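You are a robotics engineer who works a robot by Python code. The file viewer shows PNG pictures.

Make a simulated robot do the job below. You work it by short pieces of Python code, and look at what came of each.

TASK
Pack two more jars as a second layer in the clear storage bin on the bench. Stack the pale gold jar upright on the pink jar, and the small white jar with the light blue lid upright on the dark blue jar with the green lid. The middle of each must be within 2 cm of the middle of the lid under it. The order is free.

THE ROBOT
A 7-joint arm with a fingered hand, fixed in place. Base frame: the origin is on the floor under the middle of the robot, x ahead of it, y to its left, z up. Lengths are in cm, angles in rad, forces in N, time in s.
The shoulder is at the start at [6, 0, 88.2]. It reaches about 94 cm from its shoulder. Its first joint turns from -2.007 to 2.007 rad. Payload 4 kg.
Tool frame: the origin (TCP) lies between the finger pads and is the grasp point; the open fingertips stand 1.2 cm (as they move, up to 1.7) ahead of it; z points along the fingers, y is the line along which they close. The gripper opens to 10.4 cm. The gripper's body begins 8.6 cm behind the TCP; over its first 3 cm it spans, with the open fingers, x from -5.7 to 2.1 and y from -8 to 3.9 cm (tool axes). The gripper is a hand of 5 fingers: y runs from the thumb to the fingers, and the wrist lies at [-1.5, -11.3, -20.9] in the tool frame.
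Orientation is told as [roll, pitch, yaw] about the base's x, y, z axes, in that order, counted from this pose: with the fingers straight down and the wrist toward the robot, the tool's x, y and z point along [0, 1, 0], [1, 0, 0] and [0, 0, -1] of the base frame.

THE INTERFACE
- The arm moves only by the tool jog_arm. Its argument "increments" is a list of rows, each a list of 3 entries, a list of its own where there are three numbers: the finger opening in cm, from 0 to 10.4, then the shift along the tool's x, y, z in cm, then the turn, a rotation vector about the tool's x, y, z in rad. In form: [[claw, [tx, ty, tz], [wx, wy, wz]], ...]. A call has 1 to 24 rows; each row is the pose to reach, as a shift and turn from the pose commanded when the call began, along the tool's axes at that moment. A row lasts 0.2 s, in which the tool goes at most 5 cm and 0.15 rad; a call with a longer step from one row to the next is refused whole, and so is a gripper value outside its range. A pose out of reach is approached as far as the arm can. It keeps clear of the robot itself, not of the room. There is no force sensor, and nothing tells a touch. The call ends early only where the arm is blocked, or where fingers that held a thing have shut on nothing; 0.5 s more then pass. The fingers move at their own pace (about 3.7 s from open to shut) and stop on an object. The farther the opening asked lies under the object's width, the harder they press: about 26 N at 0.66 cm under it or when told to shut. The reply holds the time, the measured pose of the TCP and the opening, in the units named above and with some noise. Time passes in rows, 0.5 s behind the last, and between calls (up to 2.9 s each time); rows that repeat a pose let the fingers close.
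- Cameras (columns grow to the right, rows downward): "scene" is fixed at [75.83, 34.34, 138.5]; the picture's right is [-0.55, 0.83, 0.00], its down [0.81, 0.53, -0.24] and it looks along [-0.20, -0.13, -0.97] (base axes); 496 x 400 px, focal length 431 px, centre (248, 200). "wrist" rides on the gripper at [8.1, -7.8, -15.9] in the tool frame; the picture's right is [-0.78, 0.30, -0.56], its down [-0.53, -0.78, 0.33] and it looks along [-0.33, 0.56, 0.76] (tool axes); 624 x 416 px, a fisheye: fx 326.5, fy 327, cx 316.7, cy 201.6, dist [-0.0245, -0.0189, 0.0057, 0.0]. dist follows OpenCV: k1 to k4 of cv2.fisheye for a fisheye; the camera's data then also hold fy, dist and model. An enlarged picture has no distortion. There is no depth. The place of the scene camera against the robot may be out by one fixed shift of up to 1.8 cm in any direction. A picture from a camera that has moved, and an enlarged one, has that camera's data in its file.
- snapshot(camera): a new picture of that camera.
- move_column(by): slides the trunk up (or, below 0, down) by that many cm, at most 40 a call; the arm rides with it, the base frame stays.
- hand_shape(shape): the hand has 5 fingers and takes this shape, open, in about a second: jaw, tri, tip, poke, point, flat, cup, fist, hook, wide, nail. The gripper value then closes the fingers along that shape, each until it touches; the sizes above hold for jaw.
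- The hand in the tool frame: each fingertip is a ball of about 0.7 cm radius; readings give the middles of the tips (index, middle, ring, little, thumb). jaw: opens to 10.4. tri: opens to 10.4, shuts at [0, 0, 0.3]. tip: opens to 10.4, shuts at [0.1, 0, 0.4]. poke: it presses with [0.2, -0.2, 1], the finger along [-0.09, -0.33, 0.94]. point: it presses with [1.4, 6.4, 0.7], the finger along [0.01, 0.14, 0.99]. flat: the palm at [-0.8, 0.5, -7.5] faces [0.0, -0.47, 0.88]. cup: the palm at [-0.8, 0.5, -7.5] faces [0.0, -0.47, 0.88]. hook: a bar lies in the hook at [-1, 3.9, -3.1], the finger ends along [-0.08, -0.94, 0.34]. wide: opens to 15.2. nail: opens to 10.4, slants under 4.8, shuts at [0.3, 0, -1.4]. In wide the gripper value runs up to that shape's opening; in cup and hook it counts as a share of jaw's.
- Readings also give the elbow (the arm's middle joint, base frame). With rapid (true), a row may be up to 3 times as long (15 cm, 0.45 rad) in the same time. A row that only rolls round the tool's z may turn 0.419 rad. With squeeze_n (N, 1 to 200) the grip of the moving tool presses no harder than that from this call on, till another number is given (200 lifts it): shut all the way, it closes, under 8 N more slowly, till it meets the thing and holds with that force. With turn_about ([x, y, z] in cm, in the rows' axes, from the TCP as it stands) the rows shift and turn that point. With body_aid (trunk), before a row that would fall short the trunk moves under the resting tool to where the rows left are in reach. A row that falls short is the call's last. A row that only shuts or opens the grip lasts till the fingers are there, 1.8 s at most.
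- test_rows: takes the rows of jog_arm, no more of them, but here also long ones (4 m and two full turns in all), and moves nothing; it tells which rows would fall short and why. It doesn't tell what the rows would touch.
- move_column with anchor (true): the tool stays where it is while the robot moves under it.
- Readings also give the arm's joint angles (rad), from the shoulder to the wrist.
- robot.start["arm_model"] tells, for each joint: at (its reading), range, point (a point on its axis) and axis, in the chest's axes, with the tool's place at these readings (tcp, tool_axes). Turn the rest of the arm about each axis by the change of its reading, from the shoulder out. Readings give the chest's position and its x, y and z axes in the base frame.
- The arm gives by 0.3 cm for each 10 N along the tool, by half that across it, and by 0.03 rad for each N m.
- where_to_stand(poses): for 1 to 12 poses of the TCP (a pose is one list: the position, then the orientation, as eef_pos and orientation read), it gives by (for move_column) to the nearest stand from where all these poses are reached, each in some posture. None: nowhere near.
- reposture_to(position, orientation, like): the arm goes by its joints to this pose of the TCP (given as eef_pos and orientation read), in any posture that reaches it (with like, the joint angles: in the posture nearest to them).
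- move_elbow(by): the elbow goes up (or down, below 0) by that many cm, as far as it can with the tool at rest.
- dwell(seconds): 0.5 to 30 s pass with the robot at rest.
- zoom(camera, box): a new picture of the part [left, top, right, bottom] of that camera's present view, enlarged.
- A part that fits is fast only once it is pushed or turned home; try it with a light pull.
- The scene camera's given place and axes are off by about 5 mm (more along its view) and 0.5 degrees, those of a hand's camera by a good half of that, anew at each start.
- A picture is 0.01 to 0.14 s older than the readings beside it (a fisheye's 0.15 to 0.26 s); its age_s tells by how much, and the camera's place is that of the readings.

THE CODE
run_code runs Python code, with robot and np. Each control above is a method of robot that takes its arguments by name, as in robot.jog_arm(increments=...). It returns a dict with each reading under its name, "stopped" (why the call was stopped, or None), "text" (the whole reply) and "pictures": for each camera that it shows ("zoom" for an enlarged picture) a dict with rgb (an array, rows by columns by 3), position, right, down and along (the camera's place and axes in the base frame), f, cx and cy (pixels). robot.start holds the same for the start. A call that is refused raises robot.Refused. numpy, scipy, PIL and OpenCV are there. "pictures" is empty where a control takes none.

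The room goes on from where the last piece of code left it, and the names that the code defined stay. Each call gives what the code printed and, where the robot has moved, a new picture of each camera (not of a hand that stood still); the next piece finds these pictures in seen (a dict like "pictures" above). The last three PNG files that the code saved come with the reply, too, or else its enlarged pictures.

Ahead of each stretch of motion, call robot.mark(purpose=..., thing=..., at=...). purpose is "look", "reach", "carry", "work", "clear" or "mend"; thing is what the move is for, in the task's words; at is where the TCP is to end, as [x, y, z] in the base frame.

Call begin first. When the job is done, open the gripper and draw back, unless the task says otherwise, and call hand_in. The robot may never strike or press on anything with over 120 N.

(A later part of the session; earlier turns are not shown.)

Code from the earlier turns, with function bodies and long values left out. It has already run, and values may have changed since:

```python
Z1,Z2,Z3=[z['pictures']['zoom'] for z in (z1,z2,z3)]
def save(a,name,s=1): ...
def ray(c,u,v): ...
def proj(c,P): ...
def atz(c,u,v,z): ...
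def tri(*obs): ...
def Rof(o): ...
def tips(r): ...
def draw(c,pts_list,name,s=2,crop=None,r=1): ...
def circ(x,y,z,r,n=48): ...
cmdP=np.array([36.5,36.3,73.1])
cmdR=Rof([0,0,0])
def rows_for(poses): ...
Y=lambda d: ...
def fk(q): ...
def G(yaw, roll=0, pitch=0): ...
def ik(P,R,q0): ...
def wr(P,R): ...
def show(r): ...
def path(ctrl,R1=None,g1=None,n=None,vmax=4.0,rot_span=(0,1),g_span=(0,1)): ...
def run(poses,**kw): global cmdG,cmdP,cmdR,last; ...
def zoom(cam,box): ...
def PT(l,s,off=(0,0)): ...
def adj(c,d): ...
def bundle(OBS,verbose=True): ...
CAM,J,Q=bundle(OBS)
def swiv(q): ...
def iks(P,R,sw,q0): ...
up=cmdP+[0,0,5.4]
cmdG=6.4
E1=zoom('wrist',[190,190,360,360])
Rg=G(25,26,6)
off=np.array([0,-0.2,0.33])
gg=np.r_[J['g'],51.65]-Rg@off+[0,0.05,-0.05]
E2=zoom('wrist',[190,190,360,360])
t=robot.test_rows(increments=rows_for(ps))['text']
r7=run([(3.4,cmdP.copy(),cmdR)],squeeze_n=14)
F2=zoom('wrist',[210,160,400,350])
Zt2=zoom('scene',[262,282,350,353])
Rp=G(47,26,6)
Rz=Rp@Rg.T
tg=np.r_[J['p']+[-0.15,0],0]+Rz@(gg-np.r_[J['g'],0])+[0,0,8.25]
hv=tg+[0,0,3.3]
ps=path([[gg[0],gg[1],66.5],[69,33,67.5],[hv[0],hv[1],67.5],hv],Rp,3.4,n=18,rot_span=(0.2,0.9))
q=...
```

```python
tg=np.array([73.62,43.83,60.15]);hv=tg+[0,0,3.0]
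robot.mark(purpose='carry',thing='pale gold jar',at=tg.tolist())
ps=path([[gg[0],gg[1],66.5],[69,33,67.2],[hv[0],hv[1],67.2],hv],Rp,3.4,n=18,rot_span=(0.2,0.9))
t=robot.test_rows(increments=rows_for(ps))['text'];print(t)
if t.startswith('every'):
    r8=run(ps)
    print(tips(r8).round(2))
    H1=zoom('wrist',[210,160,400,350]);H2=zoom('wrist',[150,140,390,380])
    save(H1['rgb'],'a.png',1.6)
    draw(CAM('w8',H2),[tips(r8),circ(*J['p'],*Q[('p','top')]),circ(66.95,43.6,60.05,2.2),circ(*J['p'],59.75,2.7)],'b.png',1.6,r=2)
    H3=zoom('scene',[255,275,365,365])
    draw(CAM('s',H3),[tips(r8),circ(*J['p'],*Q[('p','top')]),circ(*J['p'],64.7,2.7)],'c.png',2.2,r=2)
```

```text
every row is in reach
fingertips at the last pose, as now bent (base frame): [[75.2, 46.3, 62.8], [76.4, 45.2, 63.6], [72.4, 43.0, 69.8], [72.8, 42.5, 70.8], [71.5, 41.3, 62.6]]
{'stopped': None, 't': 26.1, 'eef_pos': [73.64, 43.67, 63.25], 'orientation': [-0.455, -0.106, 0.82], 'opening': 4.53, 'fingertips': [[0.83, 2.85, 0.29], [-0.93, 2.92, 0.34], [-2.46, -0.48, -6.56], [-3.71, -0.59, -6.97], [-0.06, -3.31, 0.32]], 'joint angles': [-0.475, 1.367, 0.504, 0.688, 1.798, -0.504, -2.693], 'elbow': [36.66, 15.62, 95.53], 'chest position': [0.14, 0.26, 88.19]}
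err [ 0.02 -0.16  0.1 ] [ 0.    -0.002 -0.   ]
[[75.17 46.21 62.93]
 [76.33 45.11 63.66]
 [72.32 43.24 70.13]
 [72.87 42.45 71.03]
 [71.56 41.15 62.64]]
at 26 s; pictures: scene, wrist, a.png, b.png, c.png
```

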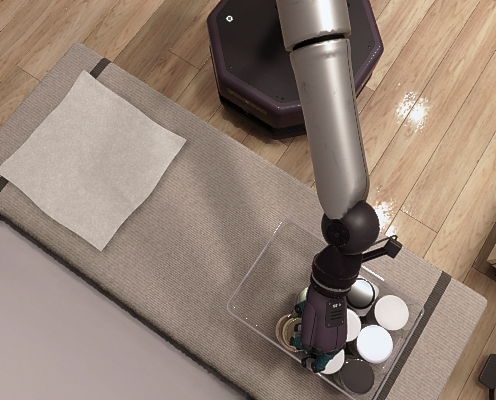

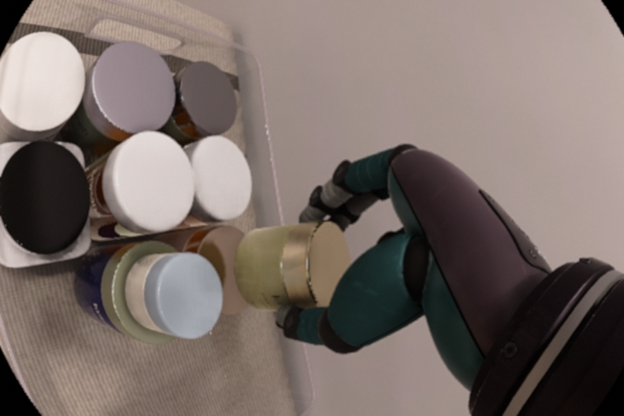

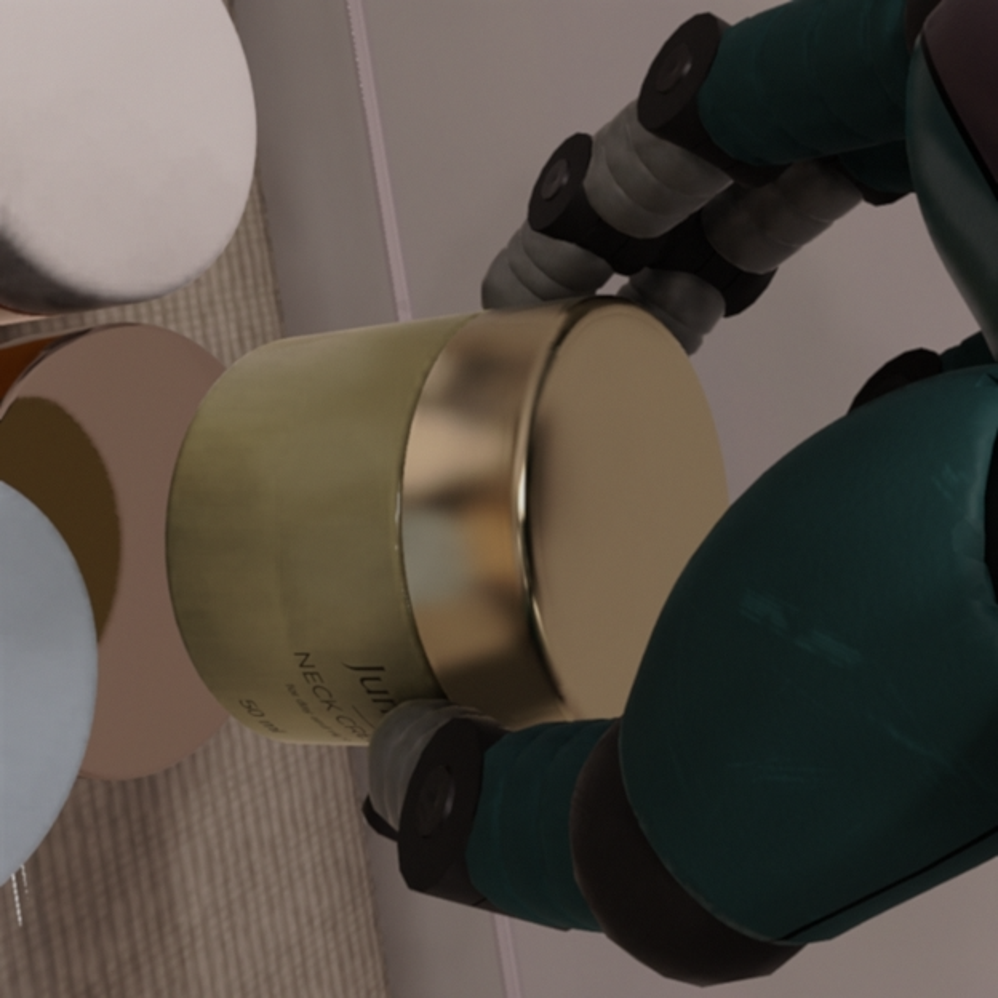

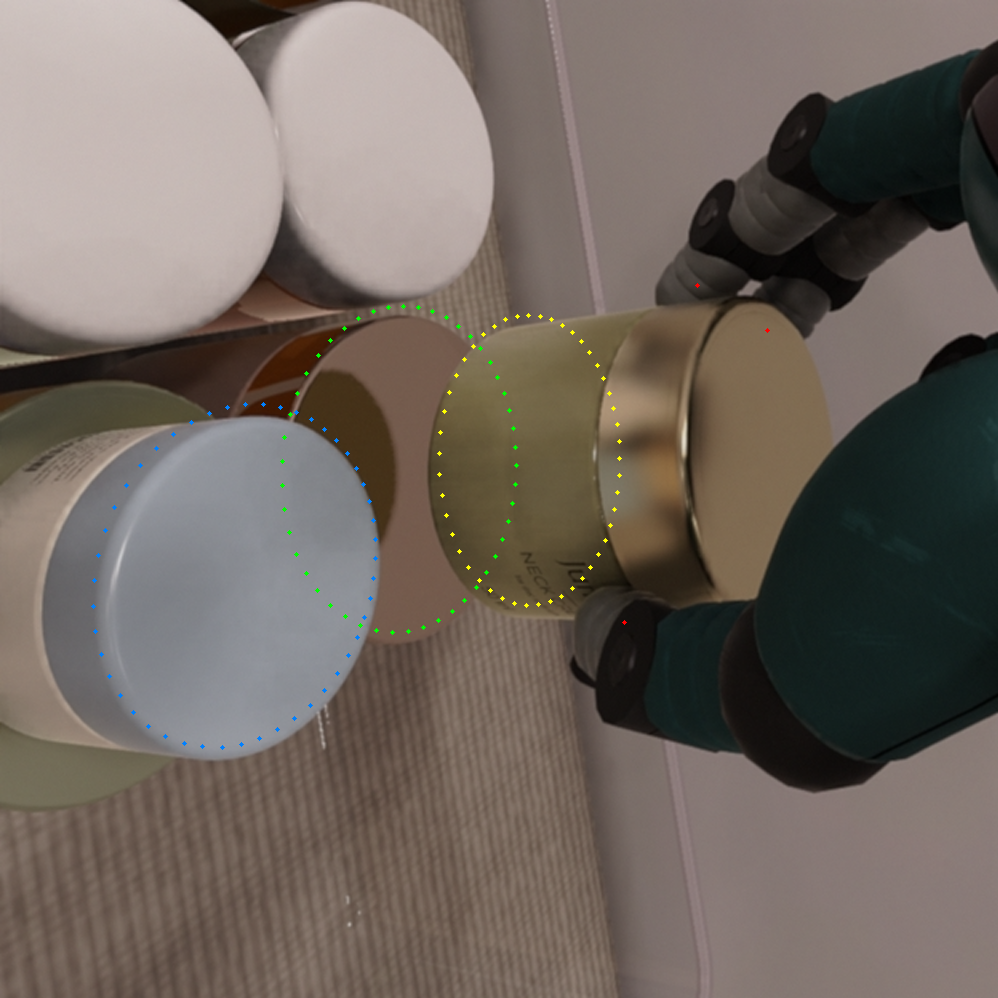

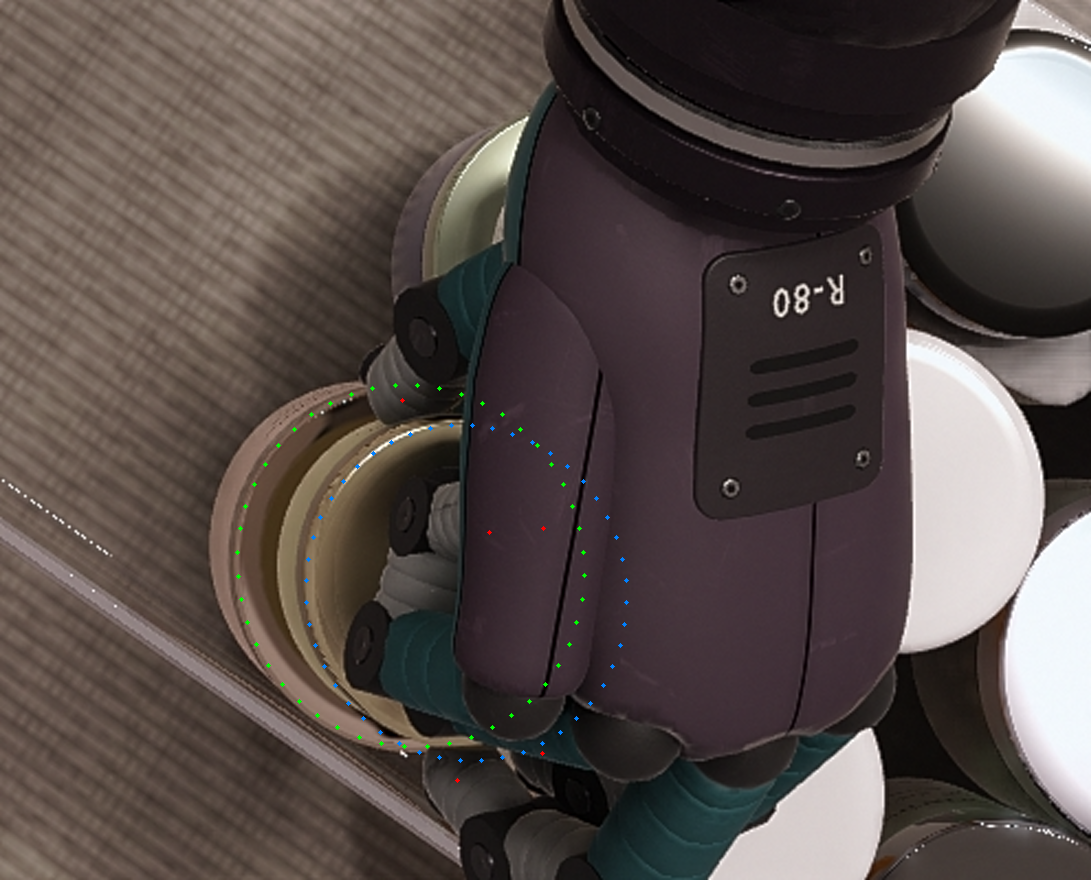

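```python
tg=np.array([73.62,43.83,60.15])
robot.mark(purpose='carry',thing='pale gold jar',at=tg.tolist())
r9=run(path([tg],n=6))
print(tips(r9).round(2))
I1=zoom('wrist',[210,160,400,350]);I2=zoom('wrist',[150,140,390,380])
save(I1['rgb'],'a.png',1.6)
draw(CAM('w9',I2),[tips(r9),circ(*J['p'],*Q[('p','top')]),circ(66.95,43.6,60.05,2.2),circ(*J['p'],56.8,2.7)],'b.png',1.6,r=2)
```

```text
{'stopped': None, 't': 27.6, 'eef_pos': [73.62, 43.72, 60.4], 'orientation': [-0.455, -0.106, 0.82], 'opening': 4.54, 'fingertips': [[0.83, 2.85, 0.29], [-0.93, 2.92, 0.34], [-2.46, -0.48, -6.56], [-3.71, -0.59, -6.97], [-0.06, -3.31, 0.32]], 'joint angles': [-0.489, 1.426, 0.489, 0.649, 1.77, -0.48, -2.662], 'elbow': [36.62, 16.58, 93.32], 'chest position': [0.13, 0.26, 88.19]}
err [ 0.   -0.11  0.25] [ 0.    -0.002 -0.   ]
[[75.15 46.26 60.08]
 [76.31 45.16 60.81]
 [72.3  43.29 67.28]
 [72.85 42.5  68.18]
 [71.54 41.2  59.79]]
at 28 s; pictures: scene, wrist, a.png, b.png
```

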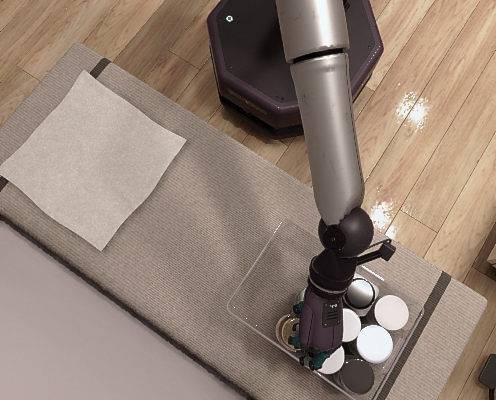

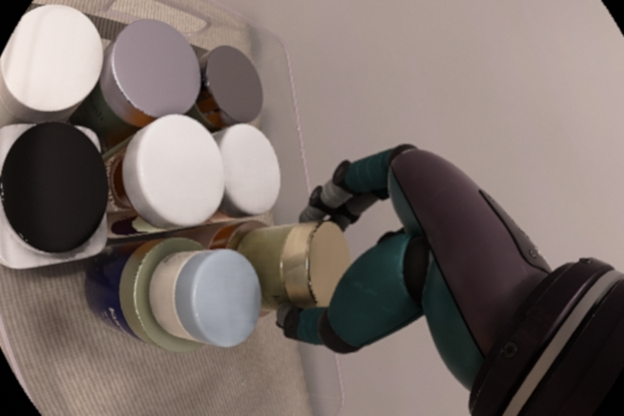

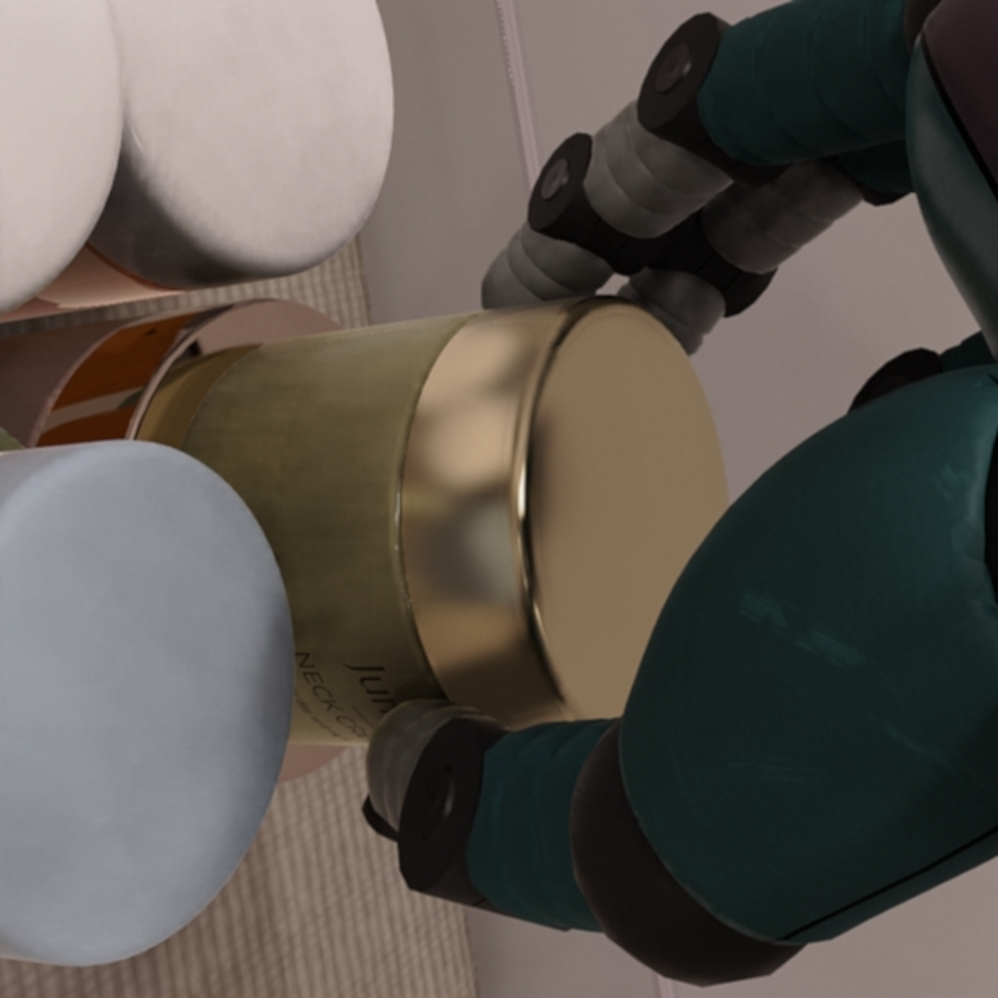

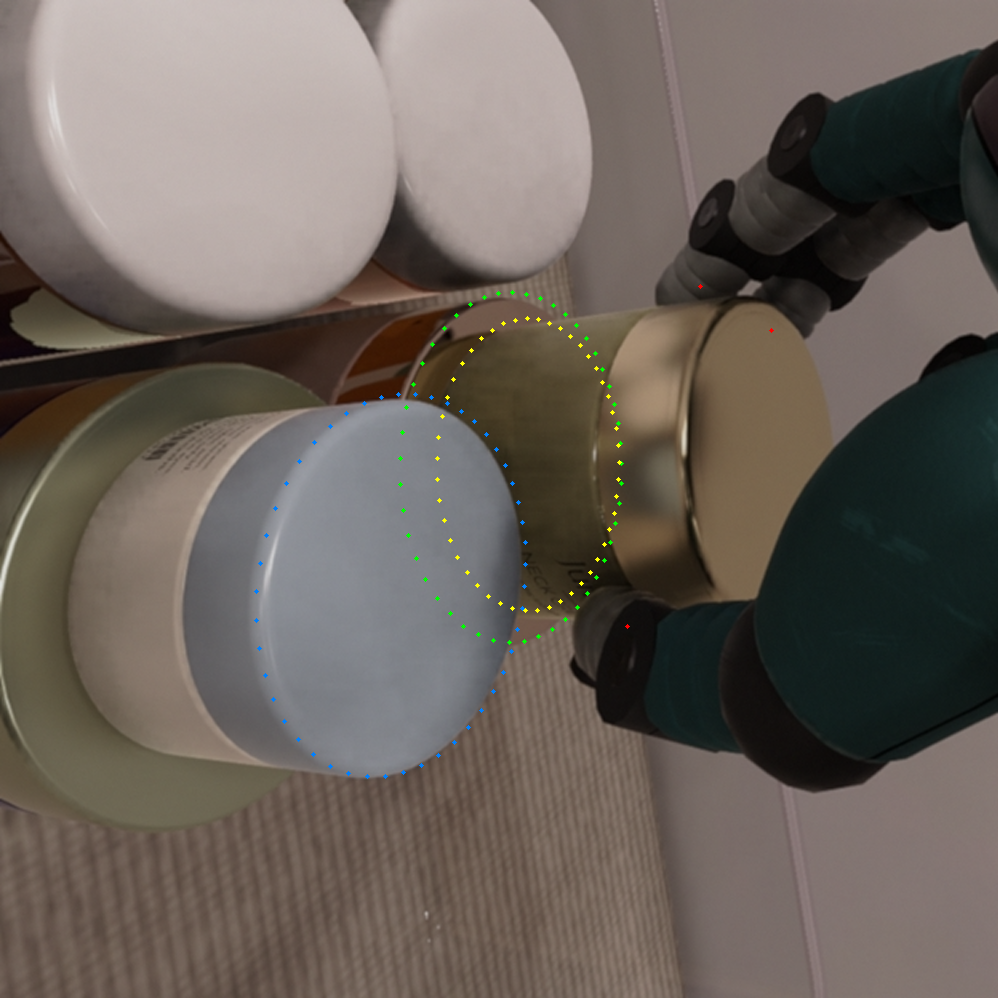

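```python
end=np.array([62,34,73.0])
robot.mark(purpose='clear',thing='pale gold jar',at=end.tolist())
ps=[(6.9,cmdP.copy(),cmdR)];g_old=cmdG;cmdG=6.9
ps+=path([cmdP+[0,0,3],cmdP+[0,0,8.5],end],G(35,20,6),8.5,n=12,rot_span=(0.4,1),g_span=(0.03,0.5))
print(np.array([np.r_[p[1],p[0]] for p in ps]).round(1))
t=robot.test_rows(increments=rows_for(ps))['text'];print(t)
if t.startswith('every'):
    r10=run(ps)
    Zt3=zoom('scene',[262,282,350,353])
    draw(CAM('s',Zt3),[circ(*J['b'],*Q[('b','top')]),circ(*J['b'],60.05,2.2),circ(*J['p'],*Q[('p','top')]),circ(*J['p'],61.7,2.7)],'a.png',2.5,r=2)
else: cmdG=g_old
```

```text
[[73.6 43.8 60.2  6.9]
 [73.6 43.8 60.6  6.9]
 [73.6 43.8 61.9  7.1]
 [73.6 43.8 63.7  7.3]
 [73.6 43.8 66.1  7.7]
 [72.2 42.6 68.   8.1]
 [70.3 41.  69.3  8.5]
 [68.3 39.3 70.4  8.5]
 [66.3 37.7 71.3  8.5]
 [64.6 36.2 72.   8.5]
 [63.2 35.1 72.5  8.5]
 [62.3 34.3 72.9  8.5]
 [62.  34.  73.   8.5]]
every row is in reach
fingertips at the last pose, as now bent (base frame): [[64.1, 36.2, 72.7], [65.1, 34.8, 73.3], [61.1, 33.1, 80.0], [61.5, 32.2, 80.8], [59.4, 32.0, 72.5]]
{'stopped': None, 't': 31.3, 'eef_pos': [62.04, 34.0, 73.15], 'orientation': [-0.35, -0.106, 0.611], 'opening': 8.59, 'fingertips': [[0.84, 4.97, 0.38], [-0.89, 4.96, 0.43], [-2.49, -0.73, -5.5], [-3.71, -0.76, -6.19], [0.03, -5.15, 0.3]], 'joint angles': [-0.389, 0.794, 0.375, 1.468, 1.686, -0.496, -2.091], 'elbow': [29.52, 9.4, 112.76], 'chest position': [0.19, 0.16, 88.17]}
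err [0.04 0.   0.15] [-0.    -0.002  0.   ]
at 31 s; pictures: scene, wrist, a.png
```

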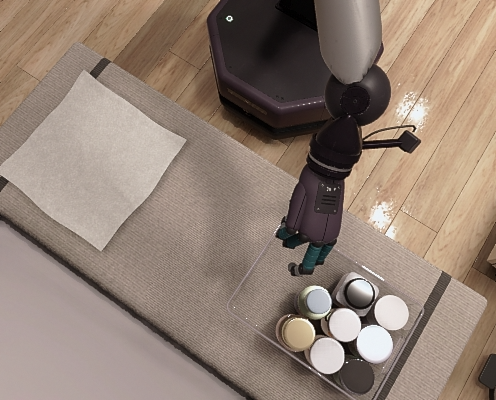

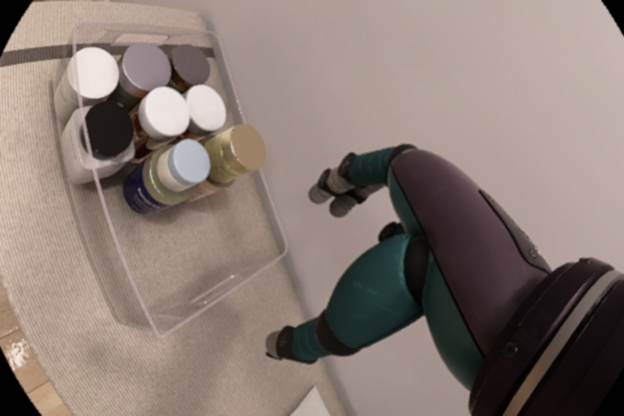

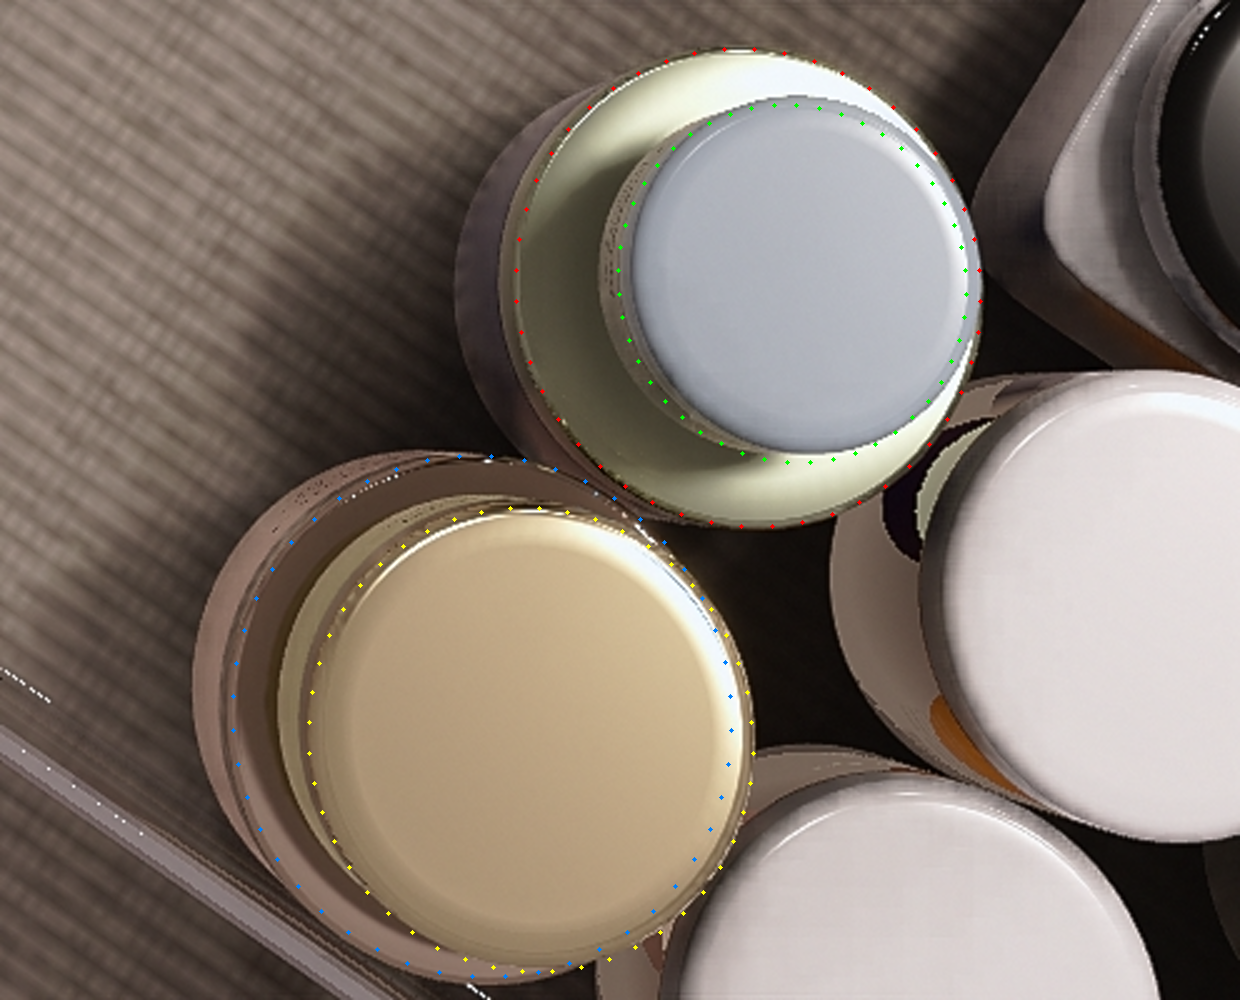

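```python
c=CAM('s',Zt3)
print('white off',np.linalg.norm(atz(c,807/2.5,274/2.5,60.1)[:2]-J['b']).round(2),'gold off',np.linalg.norm(atz(c,533/2.5,734/2.5,61.7)[:2]-J['p']).round(2))
K1=zoom('wrist',[105,85,280,240]);K2=zoom('scene',[260,250,440,400])
save(K1['rgb'],'a.png',1.5);save(np.hstack([Z1['rgb'],K2['rgb']]),'b.png',1.3)
```

```text
white off 0.21 gold off 0.05
at 31 s; pictures: a.png, b.png
```

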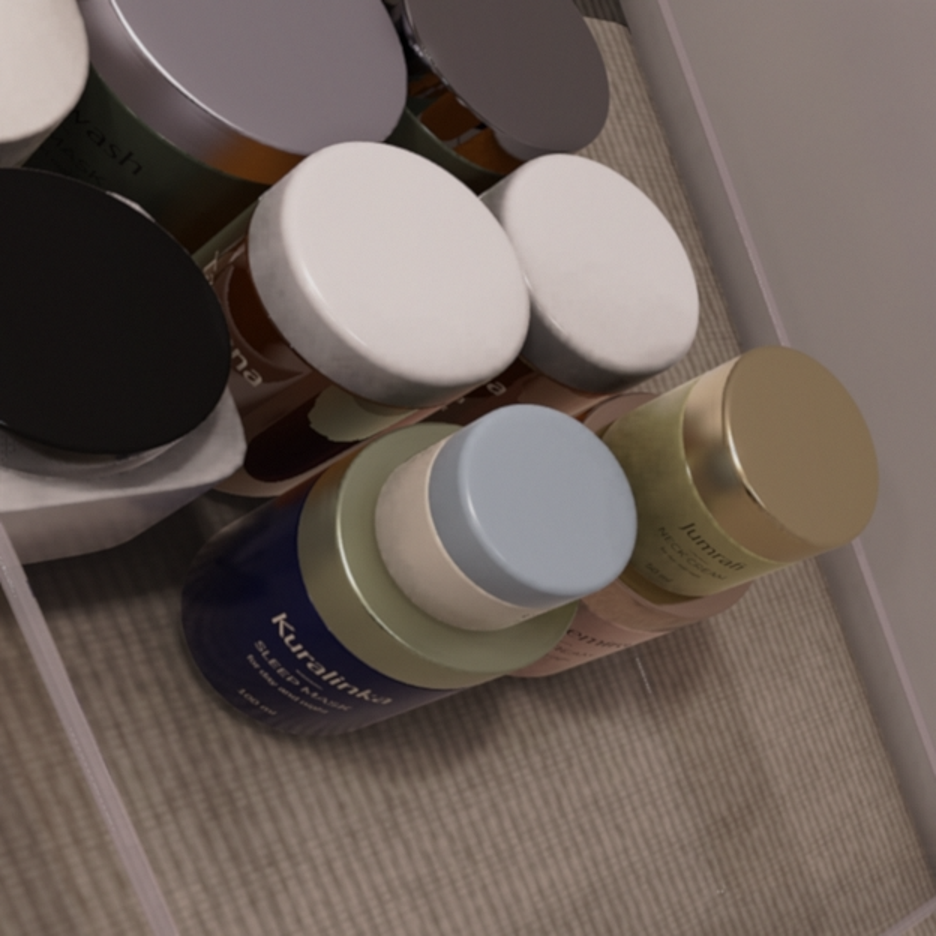

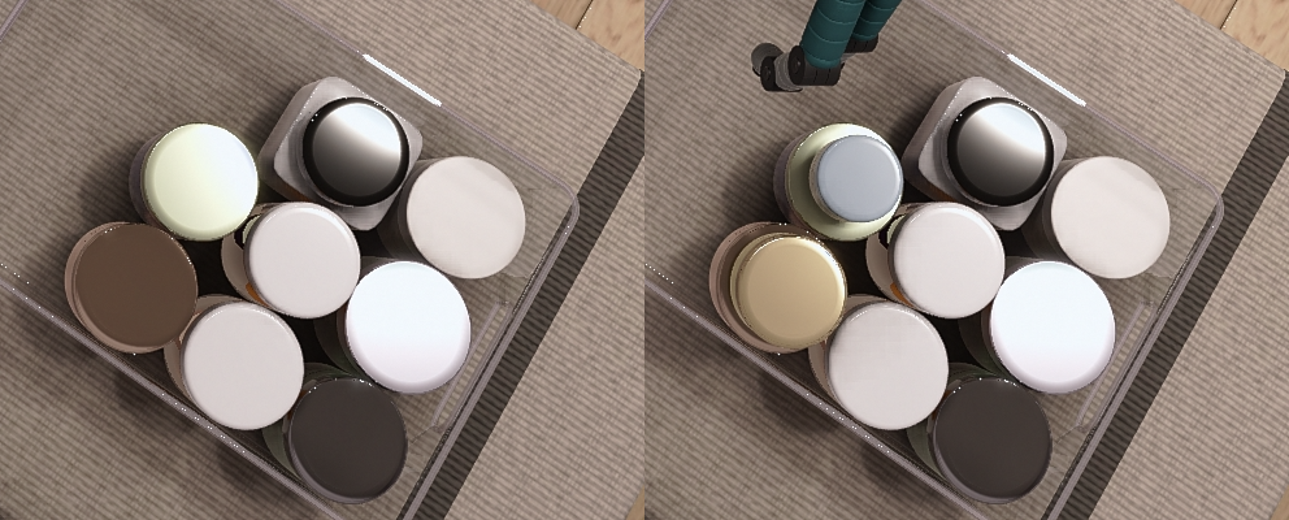

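Request:
hand_in()

```text
Handed in.
```

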